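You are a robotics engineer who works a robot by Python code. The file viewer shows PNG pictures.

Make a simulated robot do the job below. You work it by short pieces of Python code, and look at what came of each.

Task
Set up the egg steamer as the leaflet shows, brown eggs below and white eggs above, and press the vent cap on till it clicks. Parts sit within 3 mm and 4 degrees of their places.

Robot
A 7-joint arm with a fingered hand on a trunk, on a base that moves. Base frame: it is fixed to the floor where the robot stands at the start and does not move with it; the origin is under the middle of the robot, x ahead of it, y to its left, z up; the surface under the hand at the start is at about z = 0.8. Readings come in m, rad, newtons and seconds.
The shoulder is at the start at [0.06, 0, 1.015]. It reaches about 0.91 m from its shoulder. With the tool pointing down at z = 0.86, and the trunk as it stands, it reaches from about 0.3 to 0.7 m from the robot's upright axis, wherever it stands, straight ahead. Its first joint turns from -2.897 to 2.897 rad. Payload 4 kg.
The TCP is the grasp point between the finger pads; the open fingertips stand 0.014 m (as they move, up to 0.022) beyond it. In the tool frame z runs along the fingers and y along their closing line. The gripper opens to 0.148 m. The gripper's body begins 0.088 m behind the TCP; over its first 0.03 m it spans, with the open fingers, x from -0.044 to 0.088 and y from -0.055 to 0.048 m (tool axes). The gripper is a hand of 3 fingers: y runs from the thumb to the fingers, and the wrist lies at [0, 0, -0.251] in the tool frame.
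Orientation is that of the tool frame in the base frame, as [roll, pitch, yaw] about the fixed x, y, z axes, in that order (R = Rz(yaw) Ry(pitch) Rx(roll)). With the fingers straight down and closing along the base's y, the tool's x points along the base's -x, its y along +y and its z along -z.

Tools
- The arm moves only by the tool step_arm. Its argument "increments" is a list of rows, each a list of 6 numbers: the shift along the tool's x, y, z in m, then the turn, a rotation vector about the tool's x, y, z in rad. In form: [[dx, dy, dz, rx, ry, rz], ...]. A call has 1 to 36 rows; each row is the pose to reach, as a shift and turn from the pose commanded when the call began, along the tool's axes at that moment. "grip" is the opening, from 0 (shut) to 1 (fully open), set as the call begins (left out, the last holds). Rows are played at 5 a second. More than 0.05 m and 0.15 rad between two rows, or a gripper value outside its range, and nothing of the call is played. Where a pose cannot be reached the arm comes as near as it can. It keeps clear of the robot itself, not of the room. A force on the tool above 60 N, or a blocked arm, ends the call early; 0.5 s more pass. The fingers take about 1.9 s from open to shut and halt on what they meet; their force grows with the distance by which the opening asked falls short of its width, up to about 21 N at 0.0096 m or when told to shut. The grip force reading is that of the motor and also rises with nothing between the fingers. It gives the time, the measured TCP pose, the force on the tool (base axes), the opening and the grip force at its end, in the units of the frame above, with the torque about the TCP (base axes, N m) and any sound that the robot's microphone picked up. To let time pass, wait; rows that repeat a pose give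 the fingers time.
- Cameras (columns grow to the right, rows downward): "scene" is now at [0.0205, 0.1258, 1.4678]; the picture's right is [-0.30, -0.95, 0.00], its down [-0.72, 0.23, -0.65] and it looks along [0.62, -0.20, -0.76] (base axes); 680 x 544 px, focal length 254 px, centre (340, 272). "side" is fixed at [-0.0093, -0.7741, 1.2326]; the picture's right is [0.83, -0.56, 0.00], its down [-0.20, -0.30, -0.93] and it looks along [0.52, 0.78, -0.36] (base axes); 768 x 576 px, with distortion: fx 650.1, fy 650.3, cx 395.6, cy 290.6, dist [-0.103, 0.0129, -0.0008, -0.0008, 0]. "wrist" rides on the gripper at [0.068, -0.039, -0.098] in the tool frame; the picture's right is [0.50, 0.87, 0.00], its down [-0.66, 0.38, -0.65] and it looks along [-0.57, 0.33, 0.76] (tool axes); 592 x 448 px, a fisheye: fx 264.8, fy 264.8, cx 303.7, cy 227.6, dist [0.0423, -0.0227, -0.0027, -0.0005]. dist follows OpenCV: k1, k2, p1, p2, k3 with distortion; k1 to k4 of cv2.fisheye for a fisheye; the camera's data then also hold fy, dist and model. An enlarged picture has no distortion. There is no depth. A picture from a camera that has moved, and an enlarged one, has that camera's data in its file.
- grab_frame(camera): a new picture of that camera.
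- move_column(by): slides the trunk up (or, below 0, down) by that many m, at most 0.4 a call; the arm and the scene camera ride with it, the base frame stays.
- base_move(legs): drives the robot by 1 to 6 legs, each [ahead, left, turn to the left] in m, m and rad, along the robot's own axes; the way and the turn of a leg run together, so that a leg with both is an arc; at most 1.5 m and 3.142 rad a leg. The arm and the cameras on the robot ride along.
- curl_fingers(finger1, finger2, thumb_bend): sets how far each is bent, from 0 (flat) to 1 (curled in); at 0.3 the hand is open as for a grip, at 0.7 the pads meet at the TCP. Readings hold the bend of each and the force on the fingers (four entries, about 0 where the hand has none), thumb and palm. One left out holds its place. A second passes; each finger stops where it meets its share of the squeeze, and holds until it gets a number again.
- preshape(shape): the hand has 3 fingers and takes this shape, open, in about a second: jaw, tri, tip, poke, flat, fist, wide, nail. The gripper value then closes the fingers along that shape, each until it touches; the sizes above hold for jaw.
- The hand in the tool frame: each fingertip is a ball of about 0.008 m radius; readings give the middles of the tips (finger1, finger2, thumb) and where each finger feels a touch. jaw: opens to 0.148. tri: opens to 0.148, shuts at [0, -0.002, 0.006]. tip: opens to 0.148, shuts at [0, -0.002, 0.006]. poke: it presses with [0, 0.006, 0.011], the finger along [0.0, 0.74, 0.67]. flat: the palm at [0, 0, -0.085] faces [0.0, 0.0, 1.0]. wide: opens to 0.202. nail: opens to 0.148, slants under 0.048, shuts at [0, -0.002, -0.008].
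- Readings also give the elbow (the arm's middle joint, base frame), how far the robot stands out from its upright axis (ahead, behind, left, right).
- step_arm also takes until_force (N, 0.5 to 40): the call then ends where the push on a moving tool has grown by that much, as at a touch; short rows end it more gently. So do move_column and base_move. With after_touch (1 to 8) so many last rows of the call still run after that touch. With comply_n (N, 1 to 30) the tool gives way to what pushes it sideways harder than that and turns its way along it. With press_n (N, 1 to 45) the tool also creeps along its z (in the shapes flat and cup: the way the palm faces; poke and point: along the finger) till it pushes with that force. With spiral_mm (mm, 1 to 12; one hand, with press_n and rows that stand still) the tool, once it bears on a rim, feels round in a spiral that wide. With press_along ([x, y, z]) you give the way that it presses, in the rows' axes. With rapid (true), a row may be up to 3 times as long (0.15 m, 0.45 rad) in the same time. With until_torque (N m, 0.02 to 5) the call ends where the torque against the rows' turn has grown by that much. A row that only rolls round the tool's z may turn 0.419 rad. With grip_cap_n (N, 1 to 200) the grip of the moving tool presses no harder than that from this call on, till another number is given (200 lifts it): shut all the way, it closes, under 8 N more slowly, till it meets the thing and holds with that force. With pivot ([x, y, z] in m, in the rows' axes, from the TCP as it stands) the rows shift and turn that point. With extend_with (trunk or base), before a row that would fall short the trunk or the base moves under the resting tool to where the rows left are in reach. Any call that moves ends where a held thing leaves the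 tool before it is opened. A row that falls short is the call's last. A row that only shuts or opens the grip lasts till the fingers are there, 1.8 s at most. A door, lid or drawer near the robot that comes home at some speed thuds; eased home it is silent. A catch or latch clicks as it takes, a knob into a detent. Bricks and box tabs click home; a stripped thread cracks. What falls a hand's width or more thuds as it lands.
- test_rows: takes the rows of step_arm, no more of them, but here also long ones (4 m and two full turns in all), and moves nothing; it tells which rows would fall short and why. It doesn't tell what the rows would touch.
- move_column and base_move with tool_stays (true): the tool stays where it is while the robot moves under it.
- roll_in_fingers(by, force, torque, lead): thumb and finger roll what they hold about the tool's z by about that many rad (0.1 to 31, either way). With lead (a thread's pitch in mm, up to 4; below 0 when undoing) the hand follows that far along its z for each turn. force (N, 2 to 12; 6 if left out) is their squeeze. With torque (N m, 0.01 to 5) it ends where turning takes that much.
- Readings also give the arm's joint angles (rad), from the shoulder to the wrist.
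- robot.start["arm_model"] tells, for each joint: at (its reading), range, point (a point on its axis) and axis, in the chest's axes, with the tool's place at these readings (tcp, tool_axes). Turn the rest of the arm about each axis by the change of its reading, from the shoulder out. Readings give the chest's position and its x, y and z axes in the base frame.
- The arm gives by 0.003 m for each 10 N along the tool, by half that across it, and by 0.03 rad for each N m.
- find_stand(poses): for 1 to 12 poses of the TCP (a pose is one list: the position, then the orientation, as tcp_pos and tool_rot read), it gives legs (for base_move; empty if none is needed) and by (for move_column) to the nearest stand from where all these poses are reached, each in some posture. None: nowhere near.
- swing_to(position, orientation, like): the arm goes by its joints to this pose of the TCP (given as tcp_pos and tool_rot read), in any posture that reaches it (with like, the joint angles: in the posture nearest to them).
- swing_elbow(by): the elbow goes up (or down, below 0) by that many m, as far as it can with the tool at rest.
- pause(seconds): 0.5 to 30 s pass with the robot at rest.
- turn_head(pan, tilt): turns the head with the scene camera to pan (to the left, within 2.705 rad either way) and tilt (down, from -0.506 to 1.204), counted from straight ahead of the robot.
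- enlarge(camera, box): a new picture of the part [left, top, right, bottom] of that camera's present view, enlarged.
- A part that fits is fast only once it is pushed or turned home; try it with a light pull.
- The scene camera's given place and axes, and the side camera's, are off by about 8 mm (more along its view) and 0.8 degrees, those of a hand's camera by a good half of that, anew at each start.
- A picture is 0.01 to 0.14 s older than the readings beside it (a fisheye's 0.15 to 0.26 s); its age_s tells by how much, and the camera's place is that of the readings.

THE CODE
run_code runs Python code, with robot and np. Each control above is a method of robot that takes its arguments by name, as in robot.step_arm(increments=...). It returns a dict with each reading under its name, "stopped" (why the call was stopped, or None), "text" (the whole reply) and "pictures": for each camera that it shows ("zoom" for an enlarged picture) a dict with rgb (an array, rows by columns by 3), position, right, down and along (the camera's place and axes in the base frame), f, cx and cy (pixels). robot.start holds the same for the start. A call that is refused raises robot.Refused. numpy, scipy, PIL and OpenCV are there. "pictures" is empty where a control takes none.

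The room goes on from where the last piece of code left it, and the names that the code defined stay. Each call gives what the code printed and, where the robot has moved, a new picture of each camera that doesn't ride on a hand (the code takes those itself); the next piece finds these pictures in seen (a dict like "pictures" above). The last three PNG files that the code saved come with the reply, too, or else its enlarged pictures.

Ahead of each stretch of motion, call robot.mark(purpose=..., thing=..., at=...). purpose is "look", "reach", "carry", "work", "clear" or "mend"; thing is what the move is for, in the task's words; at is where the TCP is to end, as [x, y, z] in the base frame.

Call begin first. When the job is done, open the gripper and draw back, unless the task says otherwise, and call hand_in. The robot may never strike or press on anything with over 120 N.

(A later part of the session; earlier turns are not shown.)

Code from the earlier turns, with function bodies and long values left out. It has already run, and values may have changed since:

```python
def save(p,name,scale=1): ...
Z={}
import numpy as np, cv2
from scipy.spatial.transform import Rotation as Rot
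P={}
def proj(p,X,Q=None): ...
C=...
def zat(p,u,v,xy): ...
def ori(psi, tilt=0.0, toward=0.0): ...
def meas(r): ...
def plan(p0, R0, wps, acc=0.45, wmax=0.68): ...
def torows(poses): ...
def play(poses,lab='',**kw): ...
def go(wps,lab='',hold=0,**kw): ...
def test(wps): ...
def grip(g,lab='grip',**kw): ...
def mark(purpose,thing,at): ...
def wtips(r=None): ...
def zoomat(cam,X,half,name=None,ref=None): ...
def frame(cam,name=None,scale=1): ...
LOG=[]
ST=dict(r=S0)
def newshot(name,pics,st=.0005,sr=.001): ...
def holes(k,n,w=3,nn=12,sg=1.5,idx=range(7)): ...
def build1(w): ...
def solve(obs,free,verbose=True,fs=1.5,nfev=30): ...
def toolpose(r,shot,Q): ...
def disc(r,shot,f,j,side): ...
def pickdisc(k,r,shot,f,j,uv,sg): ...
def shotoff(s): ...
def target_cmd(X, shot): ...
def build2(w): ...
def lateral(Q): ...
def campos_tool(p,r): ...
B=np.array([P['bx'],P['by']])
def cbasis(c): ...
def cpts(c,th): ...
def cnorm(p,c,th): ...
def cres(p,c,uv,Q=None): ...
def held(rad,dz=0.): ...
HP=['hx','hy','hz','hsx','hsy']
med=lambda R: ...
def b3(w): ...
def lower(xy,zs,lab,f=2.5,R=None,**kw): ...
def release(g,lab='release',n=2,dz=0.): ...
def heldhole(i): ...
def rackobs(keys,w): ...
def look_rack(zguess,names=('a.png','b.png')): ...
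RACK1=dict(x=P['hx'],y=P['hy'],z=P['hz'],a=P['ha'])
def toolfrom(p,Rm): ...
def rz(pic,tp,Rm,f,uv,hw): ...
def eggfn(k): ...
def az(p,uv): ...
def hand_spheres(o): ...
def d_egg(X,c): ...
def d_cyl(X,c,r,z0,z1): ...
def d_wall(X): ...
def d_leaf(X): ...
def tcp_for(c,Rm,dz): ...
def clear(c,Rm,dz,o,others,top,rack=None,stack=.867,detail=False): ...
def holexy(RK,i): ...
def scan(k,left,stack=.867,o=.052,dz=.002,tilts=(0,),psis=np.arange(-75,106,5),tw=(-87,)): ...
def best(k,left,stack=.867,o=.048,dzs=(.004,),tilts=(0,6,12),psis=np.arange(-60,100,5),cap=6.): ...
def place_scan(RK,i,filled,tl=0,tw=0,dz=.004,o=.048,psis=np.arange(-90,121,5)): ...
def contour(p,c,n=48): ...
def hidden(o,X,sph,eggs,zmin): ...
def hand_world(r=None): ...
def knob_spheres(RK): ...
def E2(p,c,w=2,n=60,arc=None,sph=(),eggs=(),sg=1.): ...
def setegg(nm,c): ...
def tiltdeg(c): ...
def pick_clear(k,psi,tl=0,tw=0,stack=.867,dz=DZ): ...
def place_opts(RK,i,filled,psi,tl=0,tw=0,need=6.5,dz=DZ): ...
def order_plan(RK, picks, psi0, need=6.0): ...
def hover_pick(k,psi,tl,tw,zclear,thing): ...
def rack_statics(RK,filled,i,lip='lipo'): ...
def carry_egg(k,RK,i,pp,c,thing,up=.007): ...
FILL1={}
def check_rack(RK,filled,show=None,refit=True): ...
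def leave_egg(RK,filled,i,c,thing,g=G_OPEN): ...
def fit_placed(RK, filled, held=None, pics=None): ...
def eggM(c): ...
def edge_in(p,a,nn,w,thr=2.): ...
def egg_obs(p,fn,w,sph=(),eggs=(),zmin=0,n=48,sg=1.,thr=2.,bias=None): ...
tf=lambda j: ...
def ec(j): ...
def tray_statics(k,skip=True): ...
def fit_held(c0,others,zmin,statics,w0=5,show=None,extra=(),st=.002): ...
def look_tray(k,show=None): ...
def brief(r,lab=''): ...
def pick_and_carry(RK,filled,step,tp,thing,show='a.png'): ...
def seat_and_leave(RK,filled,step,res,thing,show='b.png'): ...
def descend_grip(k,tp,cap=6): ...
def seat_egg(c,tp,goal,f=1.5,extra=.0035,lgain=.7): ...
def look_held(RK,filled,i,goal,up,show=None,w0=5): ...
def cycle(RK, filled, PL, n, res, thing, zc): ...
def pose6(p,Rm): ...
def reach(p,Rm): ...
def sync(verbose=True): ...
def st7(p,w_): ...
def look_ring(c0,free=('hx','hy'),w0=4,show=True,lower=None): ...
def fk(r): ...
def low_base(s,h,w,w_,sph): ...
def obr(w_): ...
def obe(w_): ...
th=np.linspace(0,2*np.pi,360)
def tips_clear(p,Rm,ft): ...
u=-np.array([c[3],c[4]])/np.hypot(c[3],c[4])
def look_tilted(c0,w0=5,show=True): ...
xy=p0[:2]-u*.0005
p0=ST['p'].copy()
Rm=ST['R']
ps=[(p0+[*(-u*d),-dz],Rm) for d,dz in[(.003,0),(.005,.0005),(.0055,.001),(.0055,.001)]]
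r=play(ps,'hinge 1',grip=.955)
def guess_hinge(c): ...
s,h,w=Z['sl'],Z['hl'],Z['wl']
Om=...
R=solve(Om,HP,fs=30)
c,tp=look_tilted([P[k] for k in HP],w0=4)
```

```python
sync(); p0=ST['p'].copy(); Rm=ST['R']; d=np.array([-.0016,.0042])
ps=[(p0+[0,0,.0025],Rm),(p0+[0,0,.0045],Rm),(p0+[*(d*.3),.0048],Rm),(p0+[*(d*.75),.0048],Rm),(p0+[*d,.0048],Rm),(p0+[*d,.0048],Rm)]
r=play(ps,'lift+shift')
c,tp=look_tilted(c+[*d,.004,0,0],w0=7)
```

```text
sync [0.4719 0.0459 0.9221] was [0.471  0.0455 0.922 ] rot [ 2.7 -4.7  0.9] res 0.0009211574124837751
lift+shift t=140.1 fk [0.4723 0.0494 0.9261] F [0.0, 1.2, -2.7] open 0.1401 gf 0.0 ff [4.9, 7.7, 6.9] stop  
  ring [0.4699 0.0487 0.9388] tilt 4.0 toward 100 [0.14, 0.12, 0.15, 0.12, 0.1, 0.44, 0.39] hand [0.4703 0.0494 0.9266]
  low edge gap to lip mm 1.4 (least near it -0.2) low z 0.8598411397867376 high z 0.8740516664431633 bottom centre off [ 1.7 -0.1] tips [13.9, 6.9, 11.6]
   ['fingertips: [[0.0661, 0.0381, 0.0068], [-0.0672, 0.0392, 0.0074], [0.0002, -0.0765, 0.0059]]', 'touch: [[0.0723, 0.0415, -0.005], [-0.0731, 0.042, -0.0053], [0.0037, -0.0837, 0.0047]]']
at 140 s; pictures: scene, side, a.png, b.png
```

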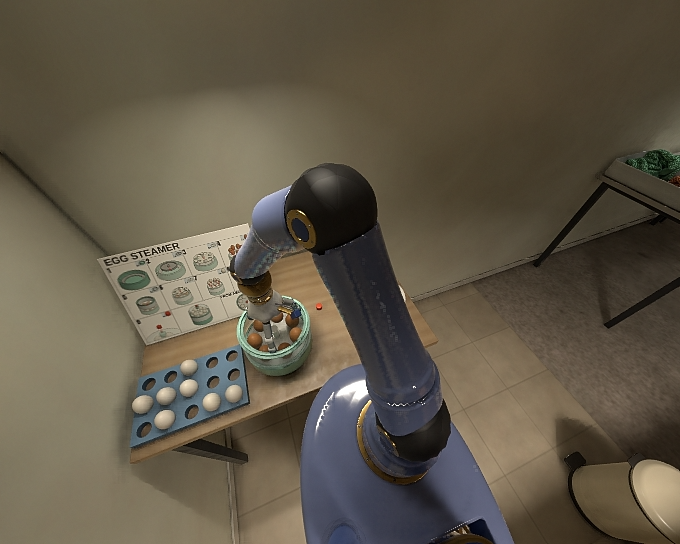

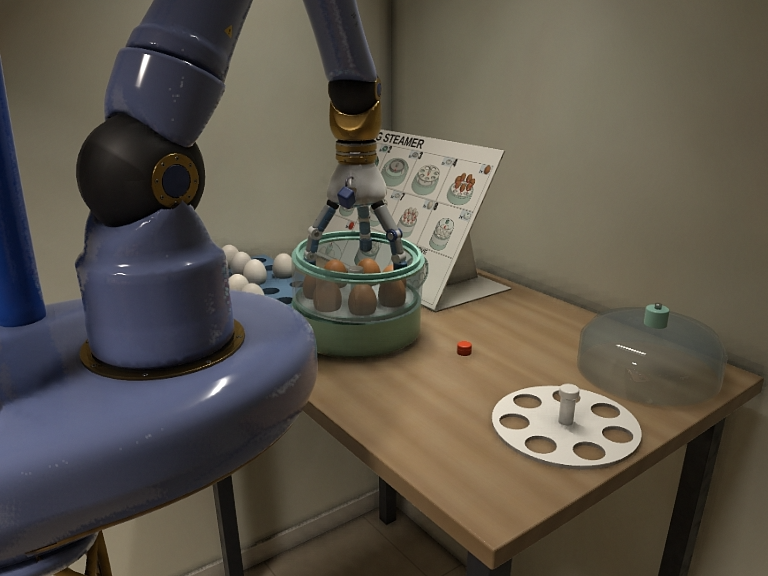

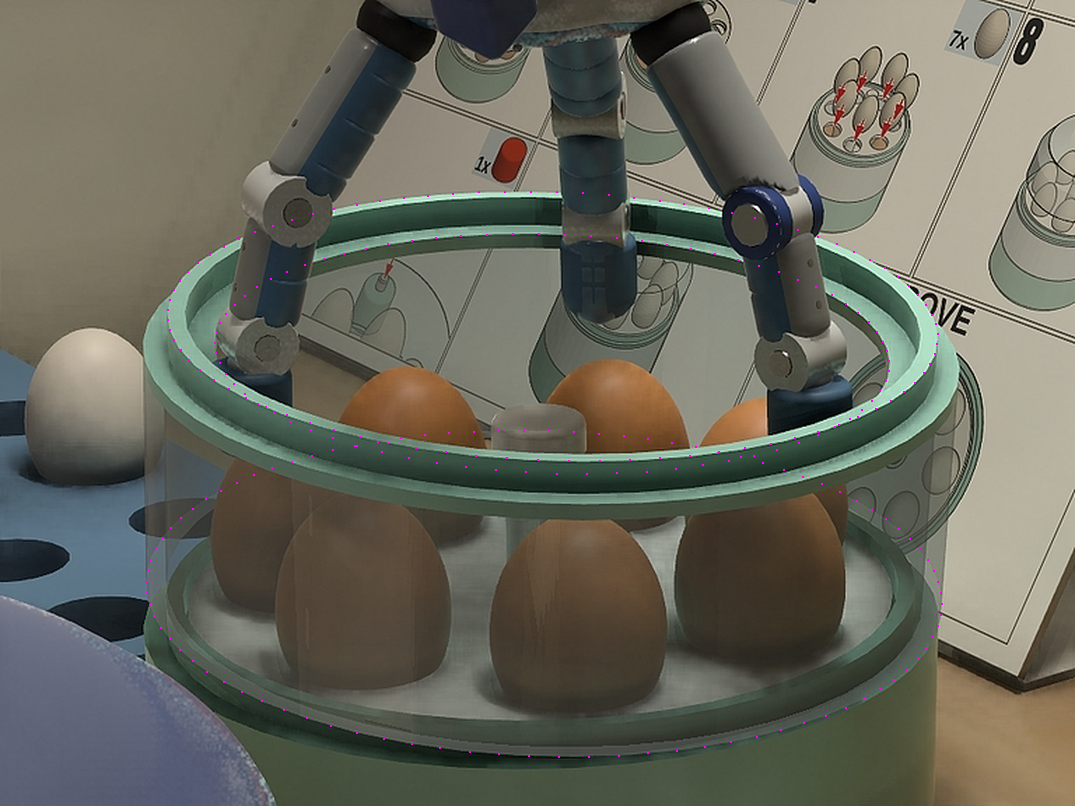

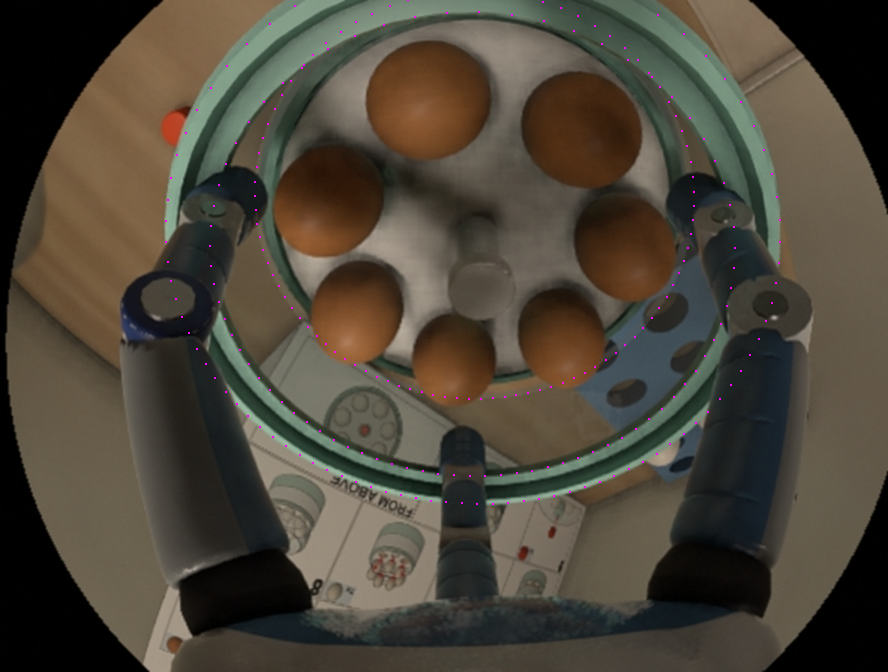

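```python
import inspect
import os
print(os.getcwd(), os.listdir('.'))
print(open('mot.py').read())
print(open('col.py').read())
print(c,tp,ST['p'],ST['r']['text'])
c,tp=look_tilted(c,3)
```

```text
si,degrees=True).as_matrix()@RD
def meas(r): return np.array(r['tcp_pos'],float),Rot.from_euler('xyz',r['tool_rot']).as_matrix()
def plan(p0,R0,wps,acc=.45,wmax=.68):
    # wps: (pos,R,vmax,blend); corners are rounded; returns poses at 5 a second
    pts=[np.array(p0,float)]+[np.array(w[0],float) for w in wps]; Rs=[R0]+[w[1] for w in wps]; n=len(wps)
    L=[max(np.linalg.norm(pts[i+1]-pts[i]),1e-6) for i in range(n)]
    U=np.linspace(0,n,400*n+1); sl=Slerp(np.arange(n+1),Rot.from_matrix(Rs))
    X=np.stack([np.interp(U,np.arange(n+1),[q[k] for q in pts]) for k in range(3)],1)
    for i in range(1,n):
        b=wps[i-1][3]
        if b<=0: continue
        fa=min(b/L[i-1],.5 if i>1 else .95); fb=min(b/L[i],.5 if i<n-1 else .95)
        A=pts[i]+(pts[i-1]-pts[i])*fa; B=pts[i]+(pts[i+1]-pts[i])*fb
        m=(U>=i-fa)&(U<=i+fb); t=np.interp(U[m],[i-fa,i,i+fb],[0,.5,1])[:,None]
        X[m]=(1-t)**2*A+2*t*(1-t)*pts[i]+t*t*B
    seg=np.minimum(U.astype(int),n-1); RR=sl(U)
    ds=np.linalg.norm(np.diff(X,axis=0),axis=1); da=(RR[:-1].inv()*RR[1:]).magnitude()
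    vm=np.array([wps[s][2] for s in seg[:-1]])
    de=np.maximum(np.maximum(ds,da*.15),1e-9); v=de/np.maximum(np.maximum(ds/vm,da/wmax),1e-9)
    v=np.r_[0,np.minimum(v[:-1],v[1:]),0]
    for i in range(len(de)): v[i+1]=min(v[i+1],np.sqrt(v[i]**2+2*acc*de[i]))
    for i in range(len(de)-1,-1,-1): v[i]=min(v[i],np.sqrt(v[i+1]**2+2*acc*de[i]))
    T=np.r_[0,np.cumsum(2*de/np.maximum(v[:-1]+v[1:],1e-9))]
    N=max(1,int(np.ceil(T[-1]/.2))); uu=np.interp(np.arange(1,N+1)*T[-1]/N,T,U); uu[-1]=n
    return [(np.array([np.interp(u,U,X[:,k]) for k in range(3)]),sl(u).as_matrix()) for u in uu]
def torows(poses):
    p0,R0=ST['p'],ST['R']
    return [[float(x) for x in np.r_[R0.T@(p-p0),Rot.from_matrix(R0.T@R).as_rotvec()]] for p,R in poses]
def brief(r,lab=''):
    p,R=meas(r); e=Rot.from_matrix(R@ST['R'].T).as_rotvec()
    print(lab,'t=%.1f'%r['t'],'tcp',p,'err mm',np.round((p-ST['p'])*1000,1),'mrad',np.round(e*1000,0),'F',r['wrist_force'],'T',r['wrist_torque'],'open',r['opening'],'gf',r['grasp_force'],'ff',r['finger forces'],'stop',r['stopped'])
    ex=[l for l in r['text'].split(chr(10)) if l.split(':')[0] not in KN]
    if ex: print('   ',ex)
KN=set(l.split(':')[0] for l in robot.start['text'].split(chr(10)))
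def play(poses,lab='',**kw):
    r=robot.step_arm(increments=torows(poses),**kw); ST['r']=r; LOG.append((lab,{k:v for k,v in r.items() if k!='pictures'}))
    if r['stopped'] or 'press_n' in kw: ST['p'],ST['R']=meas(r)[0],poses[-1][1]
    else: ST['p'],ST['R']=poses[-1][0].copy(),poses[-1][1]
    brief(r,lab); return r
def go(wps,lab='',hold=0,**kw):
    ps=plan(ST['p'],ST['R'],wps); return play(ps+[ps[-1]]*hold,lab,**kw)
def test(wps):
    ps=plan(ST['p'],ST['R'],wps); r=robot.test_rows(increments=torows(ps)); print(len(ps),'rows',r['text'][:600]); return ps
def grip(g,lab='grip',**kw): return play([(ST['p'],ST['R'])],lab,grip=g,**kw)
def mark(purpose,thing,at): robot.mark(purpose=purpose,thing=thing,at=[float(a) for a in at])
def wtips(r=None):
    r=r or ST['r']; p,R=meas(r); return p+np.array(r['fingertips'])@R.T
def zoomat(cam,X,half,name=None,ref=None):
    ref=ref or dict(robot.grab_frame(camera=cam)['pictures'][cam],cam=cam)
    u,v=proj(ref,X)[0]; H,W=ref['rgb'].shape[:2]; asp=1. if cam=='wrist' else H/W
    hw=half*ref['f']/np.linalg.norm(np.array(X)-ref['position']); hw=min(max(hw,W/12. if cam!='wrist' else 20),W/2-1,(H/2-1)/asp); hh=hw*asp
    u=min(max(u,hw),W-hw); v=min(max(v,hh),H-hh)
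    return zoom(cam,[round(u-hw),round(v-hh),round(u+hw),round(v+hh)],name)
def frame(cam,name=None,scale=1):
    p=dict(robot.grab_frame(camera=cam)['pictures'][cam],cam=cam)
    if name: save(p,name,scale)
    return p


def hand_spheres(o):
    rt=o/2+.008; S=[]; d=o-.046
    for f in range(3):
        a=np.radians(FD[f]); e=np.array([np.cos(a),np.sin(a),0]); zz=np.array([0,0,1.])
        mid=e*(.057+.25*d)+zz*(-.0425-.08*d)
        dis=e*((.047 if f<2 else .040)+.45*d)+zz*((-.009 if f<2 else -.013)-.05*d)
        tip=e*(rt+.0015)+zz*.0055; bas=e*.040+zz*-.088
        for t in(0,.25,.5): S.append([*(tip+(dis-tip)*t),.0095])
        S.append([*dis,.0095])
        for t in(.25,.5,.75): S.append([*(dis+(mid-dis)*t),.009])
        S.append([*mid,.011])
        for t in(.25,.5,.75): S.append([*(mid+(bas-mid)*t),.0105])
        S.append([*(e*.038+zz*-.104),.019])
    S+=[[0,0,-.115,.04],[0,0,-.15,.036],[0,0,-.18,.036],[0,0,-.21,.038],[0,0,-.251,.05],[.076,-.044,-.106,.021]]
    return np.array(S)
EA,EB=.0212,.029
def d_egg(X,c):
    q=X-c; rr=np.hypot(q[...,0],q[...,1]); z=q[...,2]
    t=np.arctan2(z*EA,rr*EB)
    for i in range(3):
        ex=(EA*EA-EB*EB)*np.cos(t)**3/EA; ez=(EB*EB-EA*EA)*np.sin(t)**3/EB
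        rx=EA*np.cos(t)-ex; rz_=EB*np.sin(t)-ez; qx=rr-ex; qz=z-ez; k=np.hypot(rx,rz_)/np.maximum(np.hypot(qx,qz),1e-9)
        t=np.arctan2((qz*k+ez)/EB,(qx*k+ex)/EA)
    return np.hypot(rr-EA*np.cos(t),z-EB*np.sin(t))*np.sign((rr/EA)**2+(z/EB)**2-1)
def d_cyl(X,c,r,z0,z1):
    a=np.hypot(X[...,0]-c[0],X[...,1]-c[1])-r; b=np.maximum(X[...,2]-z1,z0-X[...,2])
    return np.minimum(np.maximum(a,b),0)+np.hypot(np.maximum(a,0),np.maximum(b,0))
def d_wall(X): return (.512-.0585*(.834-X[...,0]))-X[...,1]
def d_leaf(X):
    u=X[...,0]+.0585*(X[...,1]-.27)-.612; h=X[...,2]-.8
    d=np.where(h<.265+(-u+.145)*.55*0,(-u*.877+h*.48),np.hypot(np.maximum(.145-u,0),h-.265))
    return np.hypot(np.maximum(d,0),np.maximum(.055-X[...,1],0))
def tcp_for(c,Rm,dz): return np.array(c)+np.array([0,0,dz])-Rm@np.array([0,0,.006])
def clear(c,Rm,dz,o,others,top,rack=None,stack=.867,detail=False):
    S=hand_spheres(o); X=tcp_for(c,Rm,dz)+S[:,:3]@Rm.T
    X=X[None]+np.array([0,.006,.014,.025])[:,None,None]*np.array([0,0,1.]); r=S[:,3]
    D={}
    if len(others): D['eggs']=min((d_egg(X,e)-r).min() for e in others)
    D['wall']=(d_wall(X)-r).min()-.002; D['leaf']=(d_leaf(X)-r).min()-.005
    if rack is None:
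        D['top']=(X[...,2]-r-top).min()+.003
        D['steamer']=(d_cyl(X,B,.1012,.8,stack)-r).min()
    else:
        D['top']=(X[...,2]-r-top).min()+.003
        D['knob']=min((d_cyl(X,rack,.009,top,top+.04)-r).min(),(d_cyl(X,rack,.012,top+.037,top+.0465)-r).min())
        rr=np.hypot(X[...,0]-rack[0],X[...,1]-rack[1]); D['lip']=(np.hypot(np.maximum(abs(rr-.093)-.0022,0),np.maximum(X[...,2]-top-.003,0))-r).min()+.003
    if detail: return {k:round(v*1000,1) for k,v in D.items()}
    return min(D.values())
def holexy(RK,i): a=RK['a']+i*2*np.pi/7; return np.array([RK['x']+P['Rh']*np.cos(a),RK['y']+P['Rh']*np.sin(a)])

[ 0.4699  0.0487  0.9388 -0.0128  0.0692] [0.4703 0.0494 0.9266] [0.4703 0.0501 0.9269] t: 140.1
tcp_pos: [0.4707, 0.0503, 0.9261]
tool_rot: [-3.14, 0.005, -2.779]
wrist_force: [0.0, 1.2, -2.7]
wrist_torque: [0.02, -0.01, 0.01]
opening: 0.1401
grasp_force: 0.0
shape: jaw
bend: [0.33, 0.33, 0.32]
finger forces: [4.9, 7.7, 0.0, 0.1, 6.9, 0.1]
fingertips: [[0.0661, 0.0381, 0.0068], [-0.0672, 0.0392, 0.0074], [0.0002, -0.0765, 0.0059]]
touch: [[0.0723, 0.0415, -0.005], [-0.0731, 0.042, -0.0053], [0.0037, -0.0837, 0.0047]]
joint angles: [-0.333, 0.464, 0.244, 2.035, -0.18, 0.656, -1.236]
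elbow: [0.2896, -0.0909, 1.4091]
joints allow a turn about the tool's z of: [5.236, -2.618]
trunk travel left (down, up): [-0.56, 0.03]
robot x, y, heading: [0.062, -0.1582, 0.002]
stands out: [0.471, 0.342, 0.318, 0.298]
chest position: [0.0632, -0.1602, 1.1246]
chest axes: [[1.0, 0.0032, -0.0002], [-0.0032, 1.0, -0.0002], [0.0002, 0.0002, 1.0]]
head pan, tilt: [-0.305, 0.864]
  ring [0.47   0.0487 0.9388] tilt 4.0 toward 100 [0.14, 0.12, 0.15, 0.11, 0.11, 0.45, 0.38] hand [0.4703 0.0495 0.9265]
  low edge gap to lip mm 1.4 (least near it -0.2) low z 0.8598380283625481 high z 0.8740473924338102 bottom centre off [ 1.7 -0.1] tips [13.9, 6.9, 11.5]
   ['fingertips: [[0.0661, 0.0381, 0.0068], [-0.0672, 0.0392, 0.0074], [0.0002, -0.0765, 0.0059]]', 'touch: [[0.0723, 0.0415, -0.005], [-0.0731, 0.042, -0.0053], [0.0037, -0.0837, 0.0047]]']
at 140 s; pictures: a.png, b.png
```

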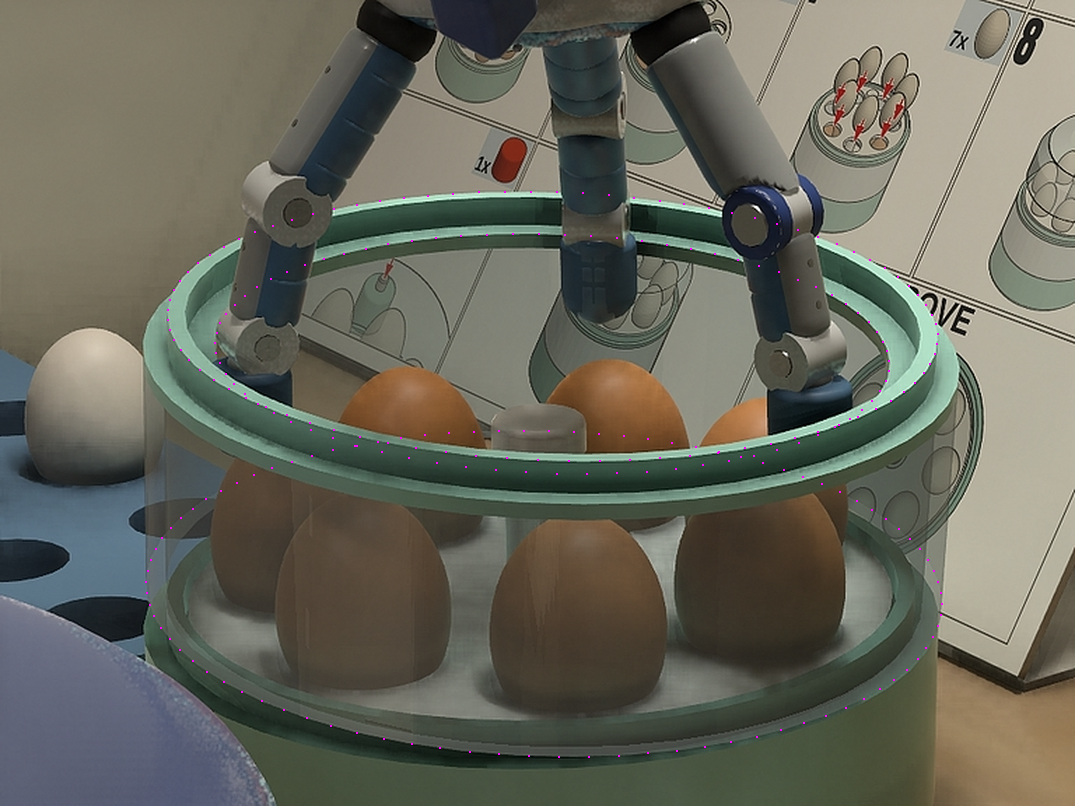

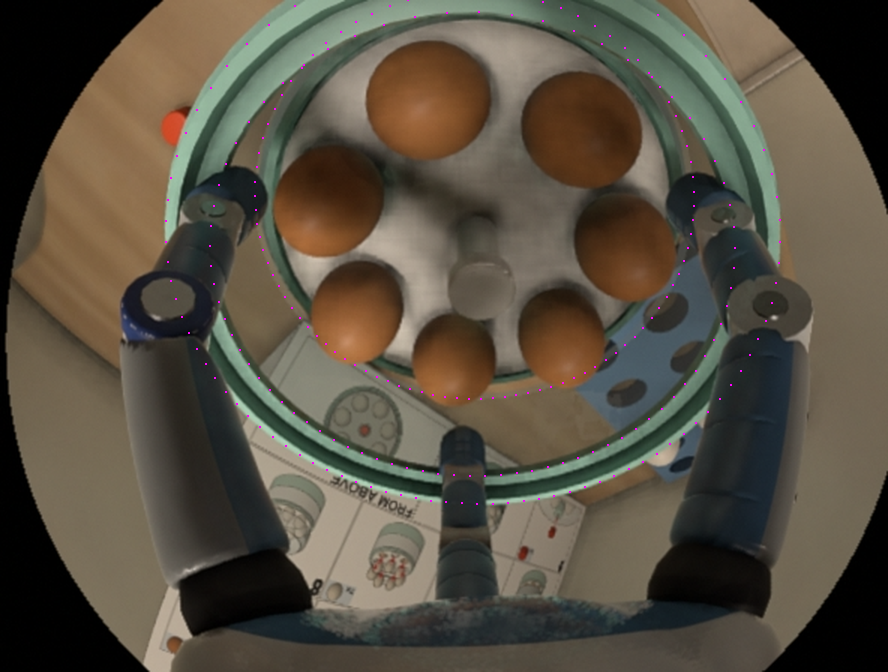

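```python
n0=np.array([-c[3],-c[4],1.]); n0/=np.linalg.norm(n0)
bi=cpts(C['Hbi'](P),th); cb=bi.mean(0); print('bottom centre',cb,'top',c[:3],(c[:3]-cb)/np.linalg.norm(c[:3]-cb),n0)
ax=np.cross(n0,[0,0,1.]); ang=np.arcsin(np.linalg.norm(ax)); ax/=np.linalg.norm(ax)
hp0=tp.copy(); R0=ST['R'].copy()
def seatpose(s,yaw,dz=0.):
    # s: 0 = present tilt, 1 = level and seated
    Q=Rot.from_rotvec(ax*ang*s).as_matrix()@Rot.from_rotvec(n0*np.radians(yaw)).as_matrix()
    zb=.8588+np.sin(ang*(1-s))*.1012+dz
    return np.array([*B,zb])+Q@(hp0-cb),Q@R0
ft=np.array(ST['r']['fingertips'])
for yaw in(0,5,8.6,11,13,15):
    p_,R_=seatpose(1,yaw)
    f2=ft.copy(); f2[:,:2]*=(1-.008/.0775)
    print(yaw,p_,tips_clear(p_,R_,ft),'closing 8mm',tips_clear(p_,R_,f2),'with rise 4',tips_clear(p_+[0,0,.004],R_,f2),(p_+ft@R_.T)[:,2])
print(FILL1)
```

```text
bottom centre [0.4693 0.0536 0.8669] top [0.47   0.0487 0.9388] [ 0.009  -0.069   0.9976] [ 0.0128 -0.069   0.9975]
0 [0.4678 0.0537 0.9186] [10.7, -1.0, 7.3] closing 8mm [7.6, -4.5, 4.0] with rise 4 [10.2, -1.0, 7.7] [0.9097 0.908  0.9179]
5 [0.4678 0.0537 0.9186] [6.5, 1.9, 5.8] closing 8mm [3.5, -1.5, 2.5] with rise 4 [6.4, 1.6, 6.4] [0.9097 0.908  0.9179]
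8.6 [0.4678 0.0537 0.9186] [3.9, 4.4, 5.4] closing 8mm [0.8, 1.1, 2.1] with rise 4 [3.9, 4.0, 6.0] [0.9097 0.908  0.9179]
11 [0.4678 0.0537 0.9186] [2.3, 6.3, 5.5] closing 8mm [-0.8, 3.0, 2.2] with rise 4 [2.5, 5.7, 6.1] [0.9097 0.908  0.9179]
13 [0.4678 0.0537 0.9186] [1.1, 7.9, 5.7] closing 8mm [-2.0, 4.6, 2.4] with rise 4 [1.4, 7.3, 6.3] [0.9097 0.908  0.9179]
15 [0.4678 0.0537 0.9186] [0.0, 9.7, 6.1] closing 8mm [-3.1, 6.3, 2.9] with rise 4 [0.4, 8.9, 6.7] [0.9097 0.908  0.9179]
{4: array([ 0.4989, -0.0002,  0.8781, -0.024 , -0.0275]), 3: array([ 0.4444, -0.0036,  0.8783,  0.0178, -0.0262]), 2: array([0.4077, 0.0371, 0.8784, 0.0064, 0.0119]), 5: array([ 0.5302,  0.0446,  0.878 , -0.0048, -0.0068]), 6: array([ 0.514 ,  0.0959,  0.8784, -0.1288, -0.119 ]), 1: array([ 0.4165,  0.0904,  0.8788,  0.0495, -0.0148]), 0: array([ 0.4642,  0.1175,  0.8783, -0.0167, -0.0084])}
at 140 s; pictures: none, as the robot has not moved
```

```python
off=np.array([.0001,.0004,.0004])
pf,Rf=seatpose(1,8.6)
mark('carry','ring',pf)
ps=[seatpose(0,1.5,.0013),seatpose(0,4,.0013),seatpose(.12,6.5,.0012),seatpose(.27,8,.0011),seatpose(.35,8.6,.001)]
ps=[(p+off,R) for p,R in ps]
r=play(ps+[ps[-1]]*2,'level1',until_force=5)
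c,tp=look_tilted(np.array([B[0]+.0006,B[1]-.0033,.9363,c[3]*.65,c[4]*.65]),5)
print('want hand',seatpose(.35,8.6,.001)[0])
```

```text
level1 t=141.8 fk [0.4695 0.0521 0.9241] F [-0.34, 0.43, -1.59] open 0.1392 gf 0.1 ff [7.7, 11.6, 8.0] stop  
  ring [0.4678 0.051  0.9363] tilt 2.8 toward 104 [0.09, 0.09, 0.04, 0.15, 0.11, 0.38, 0.13] hand [0.4676 0.0517 0.9241]
  low edge gap to lip mm 0.4 (least near it 0.3) low z 0.8595451589094559 high z 0.8692591596162372 bottom centre off [-0.4  0.6] tips [8.6, 9.8, 7.8]
   ['fingertips: [[0.0668, 0.0395, 0.007], [-0.0663, 0.0384, 0.0058], [0.0005, -0.0765, 0.0063]]', 'touch: [[0.0737, 0.0413, -0.0032], [-0.073, 0.0423, -0.006], [0.004, -0.0833, 0.0045]]']
want hand [0.4683 0.051  0.9241]
at 142 s; pictures: scene, side, a.png, b.png
```

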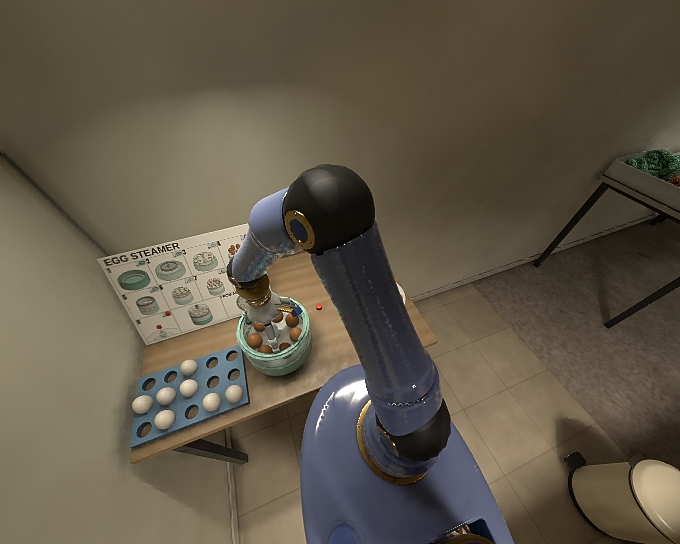

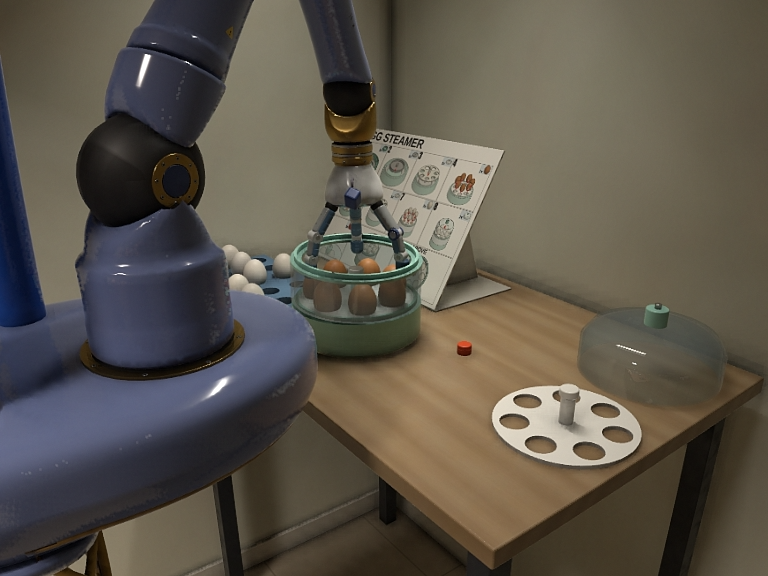

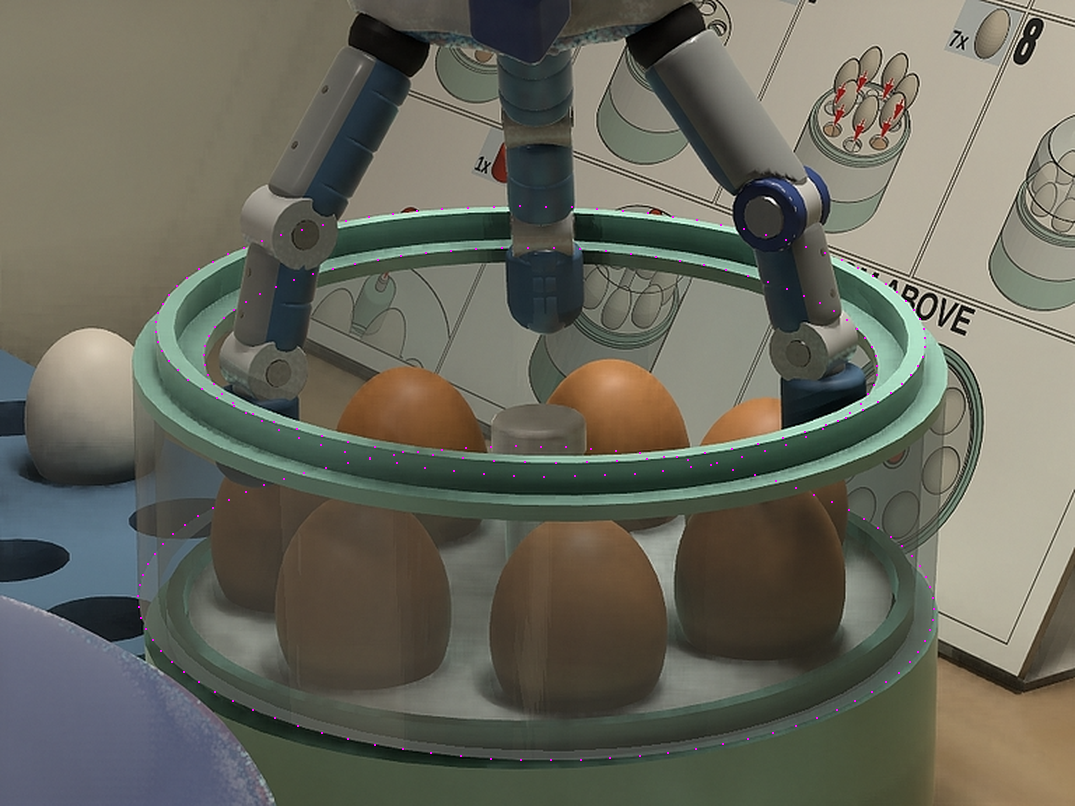

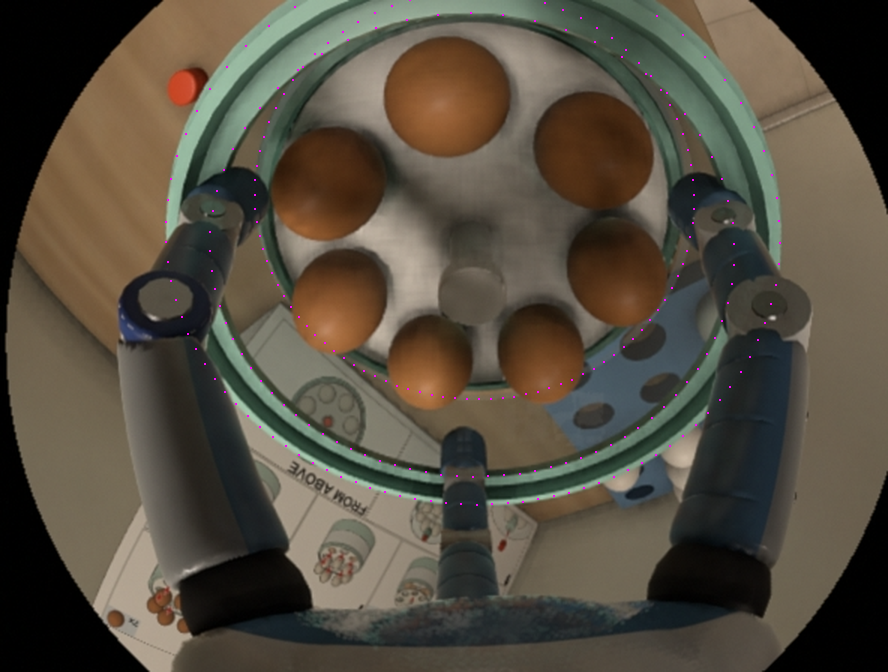

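```python
ps=[seatpose(.5,8.6,.0009),seatpose(.68,8.6,.0007),seatpose(.85,8.6,.0005),seatpose(1.0,8.6,.0002),seatpose(1.04,8.6,.0001)]
ps=[(p+off+np.array([.0001,-.0002,0]),R) for p,R in ps]
r=play(ps+[ps[-1]]*2,'level2',until_force=5)
c,tp=look_tilted(np.array([B[0],B[1]+.0003,.9311,0,0]),5)
```

```text
level2 t=143.7 fk [0.4697 0.0535 0.9182] F [-0.06, 0.05, -1.85] open 0.1402 gf 0.1 ff [11.2, 14.1, 7.2] stop  
  ring [0.4678 0.0541 0.9311] tilt 0.2 toward 146 [0.09, 0.08, 0.05, 0.14, 0.12, 0.32, 0.1] hand [0.4681 0.0538 0.9188]
  low edge gap to lip mm 0.9 (least near it 0.7) low z 0.8587006037252859 high z 0.8594856132901944 bottom centre off [0.2 0.5] tips [4.8, 4.4, 5.5]
   ['fingertips: [[0.0668, 0.0395, 0.007], [-0.0665, 0.0392, 0.0073], [0.0005, -0.0765, 0.0063]]', 'touch: [[0.0735, 0.0422, -0.003], [-0.0728, 0.0423, -0.0041], [0.0036, -0.0832, 0.0047]]']
at 144 s; pictures: scene, side, a.png, b.png
```

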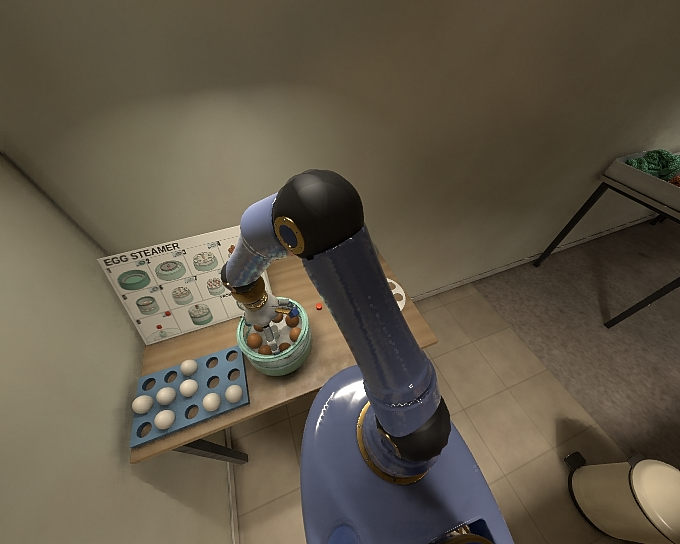

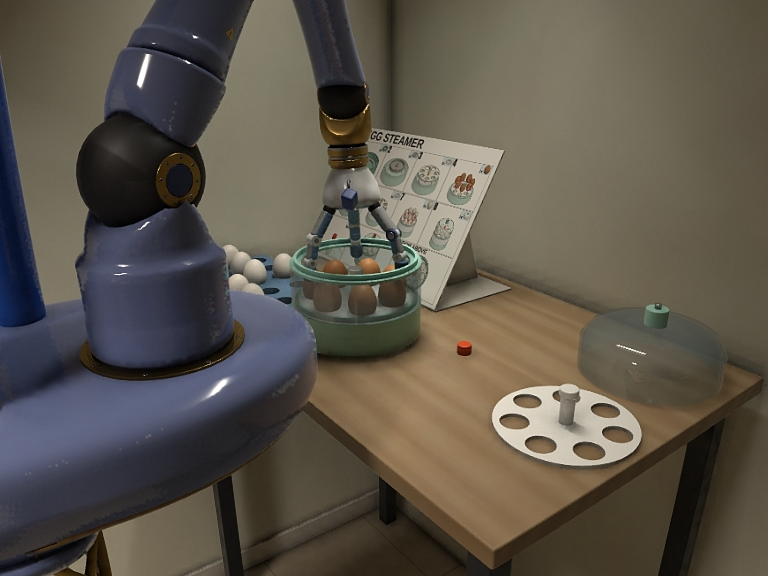

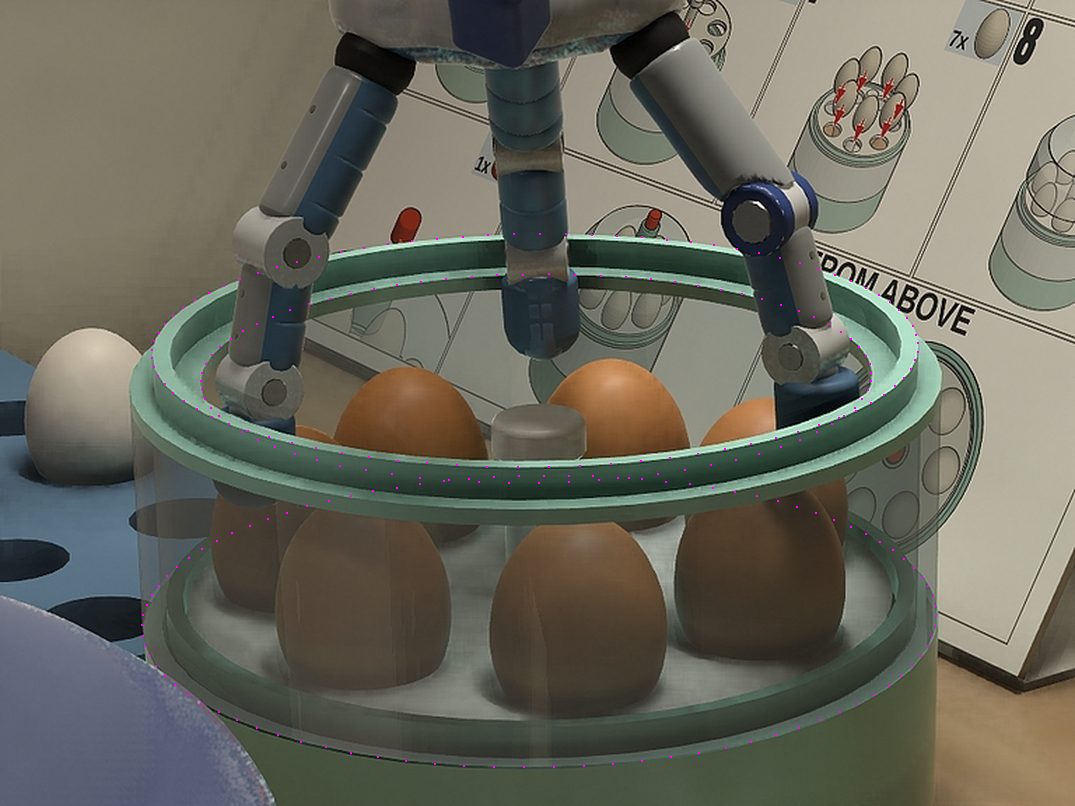

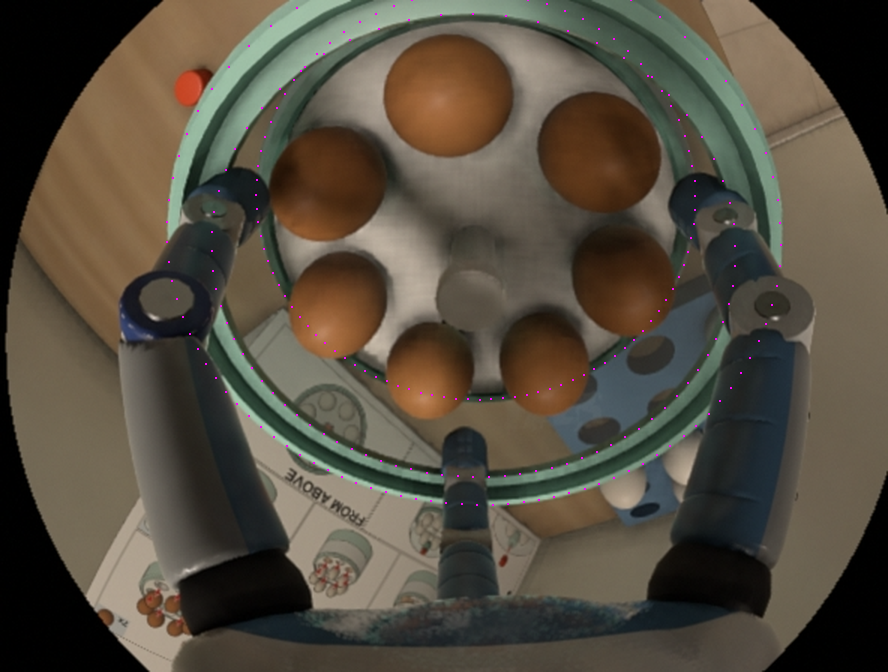

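```python
for lab,r_ in LOG[-16:]:
    print(lab,r_['t'],r_['opening'],r_['finger forces'],np.round(np.hypot(*np.array(r_['fingertips'])[:,:2].T),4),r_['tcp_pos'],r_['stopped'])
fit_placed(RACK1,FILL1)
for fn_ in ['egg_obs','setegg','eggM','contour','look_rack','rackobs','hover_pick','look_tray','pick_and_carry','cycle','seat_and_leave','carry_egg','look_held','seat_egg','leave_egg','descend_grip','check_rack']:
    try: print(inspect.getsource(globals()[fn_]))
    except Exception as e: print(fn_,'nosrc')
```

```text
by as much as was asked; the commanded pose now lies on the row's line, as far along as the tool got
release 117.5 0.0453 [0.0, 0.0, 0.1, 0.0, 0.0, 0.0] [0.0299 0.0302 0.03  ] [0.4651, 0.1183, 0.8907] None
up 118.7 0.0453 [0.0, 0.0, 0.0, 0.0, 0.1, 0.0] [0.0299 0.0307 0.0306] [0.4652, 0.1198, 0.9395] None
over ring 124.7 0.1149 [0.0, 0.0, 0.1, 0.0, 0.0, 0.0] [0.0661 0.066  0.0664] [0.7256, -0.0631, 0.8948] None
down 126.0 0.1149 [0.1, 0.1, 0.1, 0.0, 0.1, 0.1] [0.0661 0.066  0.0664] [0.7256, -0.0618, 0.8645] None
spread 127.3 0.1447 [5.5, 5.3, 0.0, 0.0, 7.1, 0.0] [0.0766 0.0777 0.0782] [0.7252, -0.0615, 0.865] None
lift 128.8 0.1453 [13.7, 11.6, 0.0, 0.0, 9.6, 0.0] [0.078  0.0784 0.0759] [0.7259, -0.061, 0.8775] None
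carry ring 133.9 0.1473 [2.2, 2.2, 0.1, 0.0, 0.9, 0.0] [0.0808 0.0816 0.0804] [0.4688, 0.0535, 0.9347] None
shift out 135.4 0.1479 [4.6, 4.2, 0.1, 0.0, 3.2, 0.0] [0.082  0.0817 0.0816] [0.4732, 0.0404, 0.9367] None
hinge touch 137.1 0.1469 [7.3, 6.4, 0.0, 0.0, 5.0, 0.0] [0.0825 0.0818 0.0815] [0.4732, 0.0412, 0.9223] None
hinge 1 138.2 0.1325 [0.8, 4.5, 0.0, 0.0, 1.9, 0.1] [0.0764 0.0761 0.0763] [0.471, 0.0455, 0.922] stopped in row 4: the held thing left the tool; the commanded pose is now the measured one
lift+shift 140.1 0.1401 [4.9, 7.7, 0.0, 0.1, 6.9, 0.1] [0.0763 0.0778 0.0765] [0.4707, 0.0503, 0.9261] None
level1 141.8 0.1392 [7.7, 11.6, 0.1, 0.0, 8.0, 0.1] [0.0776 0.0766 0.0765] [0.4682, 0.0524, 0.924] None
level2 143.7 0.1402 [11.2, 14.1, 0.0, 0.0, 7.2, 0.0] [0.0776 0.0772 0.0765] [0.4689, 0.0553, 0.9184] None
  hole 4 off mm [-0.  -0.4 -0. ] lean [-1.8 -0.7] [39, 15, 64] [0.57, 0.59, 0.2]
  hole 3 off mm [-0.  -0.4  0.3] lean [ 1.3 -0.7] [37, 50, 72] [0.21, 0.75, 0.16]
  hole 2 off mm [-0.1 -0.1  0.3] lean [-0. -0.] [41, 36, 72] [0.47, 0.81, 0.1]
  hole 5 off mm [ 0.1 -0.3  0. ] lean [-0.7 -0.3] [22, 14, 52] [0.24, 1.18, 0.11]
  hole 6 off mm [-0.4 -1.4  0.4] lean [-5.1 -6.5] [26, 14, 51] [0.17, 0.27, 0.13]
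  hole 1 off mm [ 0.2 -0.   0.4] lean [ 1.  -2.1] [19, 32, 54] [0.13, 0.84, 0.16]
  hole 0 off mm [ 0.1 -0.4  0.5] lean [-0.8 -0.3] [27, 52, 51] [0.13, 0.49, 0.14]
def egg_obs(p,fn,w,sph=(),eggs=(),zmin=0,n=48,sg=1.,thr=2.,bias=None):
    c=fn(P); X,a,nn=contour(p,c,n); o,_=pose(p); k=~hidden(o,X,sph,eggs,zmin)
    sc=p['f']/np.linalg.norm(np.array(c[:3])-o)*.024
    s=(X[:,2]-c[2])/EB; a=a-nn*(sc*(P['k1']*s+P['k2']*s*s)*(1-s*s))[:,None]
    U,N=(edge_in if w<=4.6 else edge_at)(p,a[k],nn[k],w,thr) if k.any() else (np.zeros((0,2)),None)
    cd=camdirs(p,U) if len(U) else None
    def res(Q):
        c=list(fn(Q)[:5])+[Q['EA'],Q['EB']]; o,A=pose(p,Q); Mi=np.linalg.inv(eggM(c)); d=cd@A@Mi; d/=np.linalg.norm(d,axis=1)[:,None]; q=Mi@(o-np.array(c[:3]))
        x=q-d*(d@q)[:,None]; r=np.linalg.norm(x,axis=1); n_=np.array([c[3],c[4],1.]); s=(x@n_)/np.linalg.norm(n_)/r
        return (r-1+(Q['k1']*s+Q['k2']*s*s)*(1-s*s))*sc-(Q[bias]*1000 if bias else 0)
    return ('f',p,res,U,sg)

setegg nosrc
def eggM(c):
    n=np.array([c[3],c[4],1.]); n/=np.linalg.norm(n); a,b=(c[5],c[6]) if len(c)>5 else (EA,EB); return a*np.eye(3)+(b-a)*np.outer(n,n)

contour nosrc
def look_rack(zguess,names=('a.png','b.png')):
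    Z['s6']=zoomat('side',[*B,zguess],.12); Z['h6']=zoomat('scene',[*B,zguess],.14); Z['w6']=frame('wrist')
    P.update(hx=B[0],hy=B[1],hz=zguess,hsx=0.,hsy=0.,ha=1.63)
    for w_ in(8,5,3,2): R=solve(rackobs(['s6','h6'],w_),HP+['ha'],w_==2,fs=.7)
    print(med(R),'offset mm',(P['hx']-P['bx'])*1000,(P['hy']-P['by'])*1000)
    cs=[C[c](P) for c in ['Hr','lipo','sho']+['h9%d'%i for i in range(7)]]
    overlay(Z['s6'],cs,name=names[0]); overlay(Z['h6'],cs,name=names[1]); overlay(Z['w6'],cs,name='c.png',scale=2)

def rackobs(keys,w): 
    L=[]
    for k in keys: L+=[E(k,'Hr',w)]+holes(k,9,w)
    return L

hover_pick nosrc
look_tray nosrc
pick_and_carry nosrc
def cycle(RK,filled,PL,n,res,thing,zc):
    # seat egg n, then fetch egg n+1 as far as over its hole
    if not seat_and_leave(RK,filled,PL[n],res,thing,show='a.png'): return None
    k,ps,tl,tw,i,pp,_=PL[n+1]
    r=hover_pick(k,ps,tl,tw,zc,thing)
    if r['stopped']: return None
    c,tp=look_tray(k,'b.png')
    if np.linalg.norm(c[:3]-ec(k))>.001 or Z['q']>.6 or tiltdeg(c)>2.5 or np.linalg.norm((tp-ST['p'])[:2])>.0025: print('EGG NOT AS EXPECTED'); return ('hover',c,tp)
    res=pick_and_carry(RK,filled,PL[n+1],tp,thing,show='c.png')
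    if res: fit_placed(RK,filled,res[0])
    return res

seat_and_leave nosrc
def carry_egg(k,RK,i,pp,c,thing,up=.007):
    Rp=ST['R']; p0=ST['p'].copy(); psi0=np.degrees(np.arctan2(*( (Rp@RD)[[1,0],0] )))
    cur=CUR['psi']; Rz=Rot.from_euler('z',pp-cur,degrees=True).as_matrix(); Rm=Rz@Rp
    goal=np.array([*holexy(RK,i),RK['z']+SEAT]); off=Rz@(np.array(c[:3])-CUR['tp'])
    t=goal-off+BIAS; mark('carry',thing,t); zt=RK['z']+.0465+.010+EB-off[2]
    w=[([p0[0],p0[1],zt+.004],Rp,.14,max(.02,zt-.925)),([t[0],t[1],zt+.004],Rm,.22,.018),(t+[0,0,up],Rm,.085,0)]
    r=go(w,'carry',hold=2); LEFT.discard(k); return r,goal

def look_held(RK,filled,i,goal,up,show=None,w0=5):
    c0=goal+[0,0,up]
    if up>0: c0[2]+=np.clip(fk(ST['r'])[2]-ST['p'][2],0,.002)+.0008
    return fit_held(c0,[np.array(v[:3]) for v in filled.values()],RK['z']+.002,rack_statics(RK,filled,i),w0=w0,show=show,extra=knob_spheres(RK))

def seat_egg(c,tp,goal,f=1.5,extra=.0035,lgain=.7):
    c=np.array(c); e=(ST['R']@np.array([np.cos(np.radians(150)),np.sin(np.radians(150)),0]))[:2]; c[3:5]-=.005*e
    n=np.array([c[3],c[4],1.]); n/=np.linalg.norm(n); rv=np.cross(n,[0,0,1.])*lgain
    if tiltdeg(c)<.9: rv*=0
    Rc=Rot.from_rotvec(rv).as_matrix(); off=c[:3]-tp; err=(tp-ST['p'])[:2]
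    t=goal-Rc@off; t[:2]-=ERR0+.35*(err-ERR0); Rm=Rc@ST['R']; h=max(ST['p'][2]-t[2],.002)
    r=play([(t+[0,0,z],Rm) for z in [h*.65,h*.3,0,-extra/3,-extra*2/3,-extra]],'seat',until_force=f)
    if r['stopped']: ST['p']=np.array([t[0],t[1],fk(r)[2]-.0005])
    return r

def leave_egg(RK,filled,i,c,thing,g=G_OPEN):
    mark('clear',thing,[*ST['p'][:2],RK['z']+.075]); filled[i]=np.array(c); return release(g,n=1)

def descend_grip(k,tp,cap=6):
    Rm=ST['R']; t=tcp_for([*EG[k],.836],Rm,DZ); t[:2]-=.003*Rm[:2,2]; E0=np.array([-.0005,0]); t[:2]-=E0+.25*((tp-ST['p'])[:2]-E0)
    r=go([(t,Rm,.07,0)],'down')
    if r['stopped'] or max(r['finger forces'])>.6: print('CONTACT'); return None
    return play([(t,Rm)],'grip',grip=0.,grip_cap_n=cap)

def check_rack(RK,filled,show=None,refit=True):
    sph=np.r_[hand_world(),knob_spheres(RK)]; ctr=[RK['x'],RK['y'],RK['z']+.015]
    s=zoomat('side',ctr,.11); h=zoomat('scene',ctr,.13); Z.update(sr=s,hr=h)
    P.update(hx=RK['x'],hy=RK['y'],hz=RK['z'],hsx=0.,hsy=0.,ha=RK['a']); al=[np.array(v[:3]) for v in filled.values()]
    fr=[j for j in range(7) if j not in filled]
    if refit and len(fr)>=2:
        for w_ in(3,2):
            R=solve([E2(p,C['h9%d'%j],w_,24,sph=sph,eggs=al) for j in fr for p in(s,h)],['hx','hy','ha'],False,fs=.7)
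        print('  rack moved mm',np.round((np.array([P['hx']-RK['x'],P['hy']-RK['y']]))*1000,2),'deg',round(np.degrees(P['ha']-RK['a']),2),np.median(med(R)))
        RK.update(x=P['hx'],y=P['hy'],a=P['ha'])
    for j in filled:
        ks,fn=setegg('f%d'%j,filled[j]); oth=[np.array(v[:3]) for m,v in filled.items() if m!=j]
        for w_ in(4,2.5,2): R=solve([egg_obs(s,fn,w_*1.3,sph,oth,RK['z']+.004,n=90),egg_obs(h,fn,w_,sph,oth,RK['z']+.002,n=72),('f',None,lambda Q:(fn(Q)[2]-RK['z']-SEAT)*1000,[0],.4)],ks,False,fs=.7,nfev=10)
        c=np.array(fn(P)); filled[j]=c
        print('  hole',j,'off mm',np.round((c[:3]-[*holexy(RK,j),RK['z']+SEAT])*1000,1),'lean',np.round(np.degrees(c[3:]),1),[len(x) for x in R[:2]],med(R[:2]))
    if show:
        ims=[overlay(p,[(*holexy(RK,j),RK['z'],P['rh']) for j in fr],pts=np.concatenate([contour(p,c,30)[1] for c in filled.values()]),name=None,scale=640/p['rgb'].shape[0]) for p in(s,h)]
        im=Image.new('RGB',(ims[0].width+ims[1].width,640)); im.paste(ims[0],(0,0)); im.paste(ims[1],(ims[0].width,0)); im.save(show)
at 144 s; pictures: 693_zoom.png, 695_zoom.png, 697_zoom.png
```

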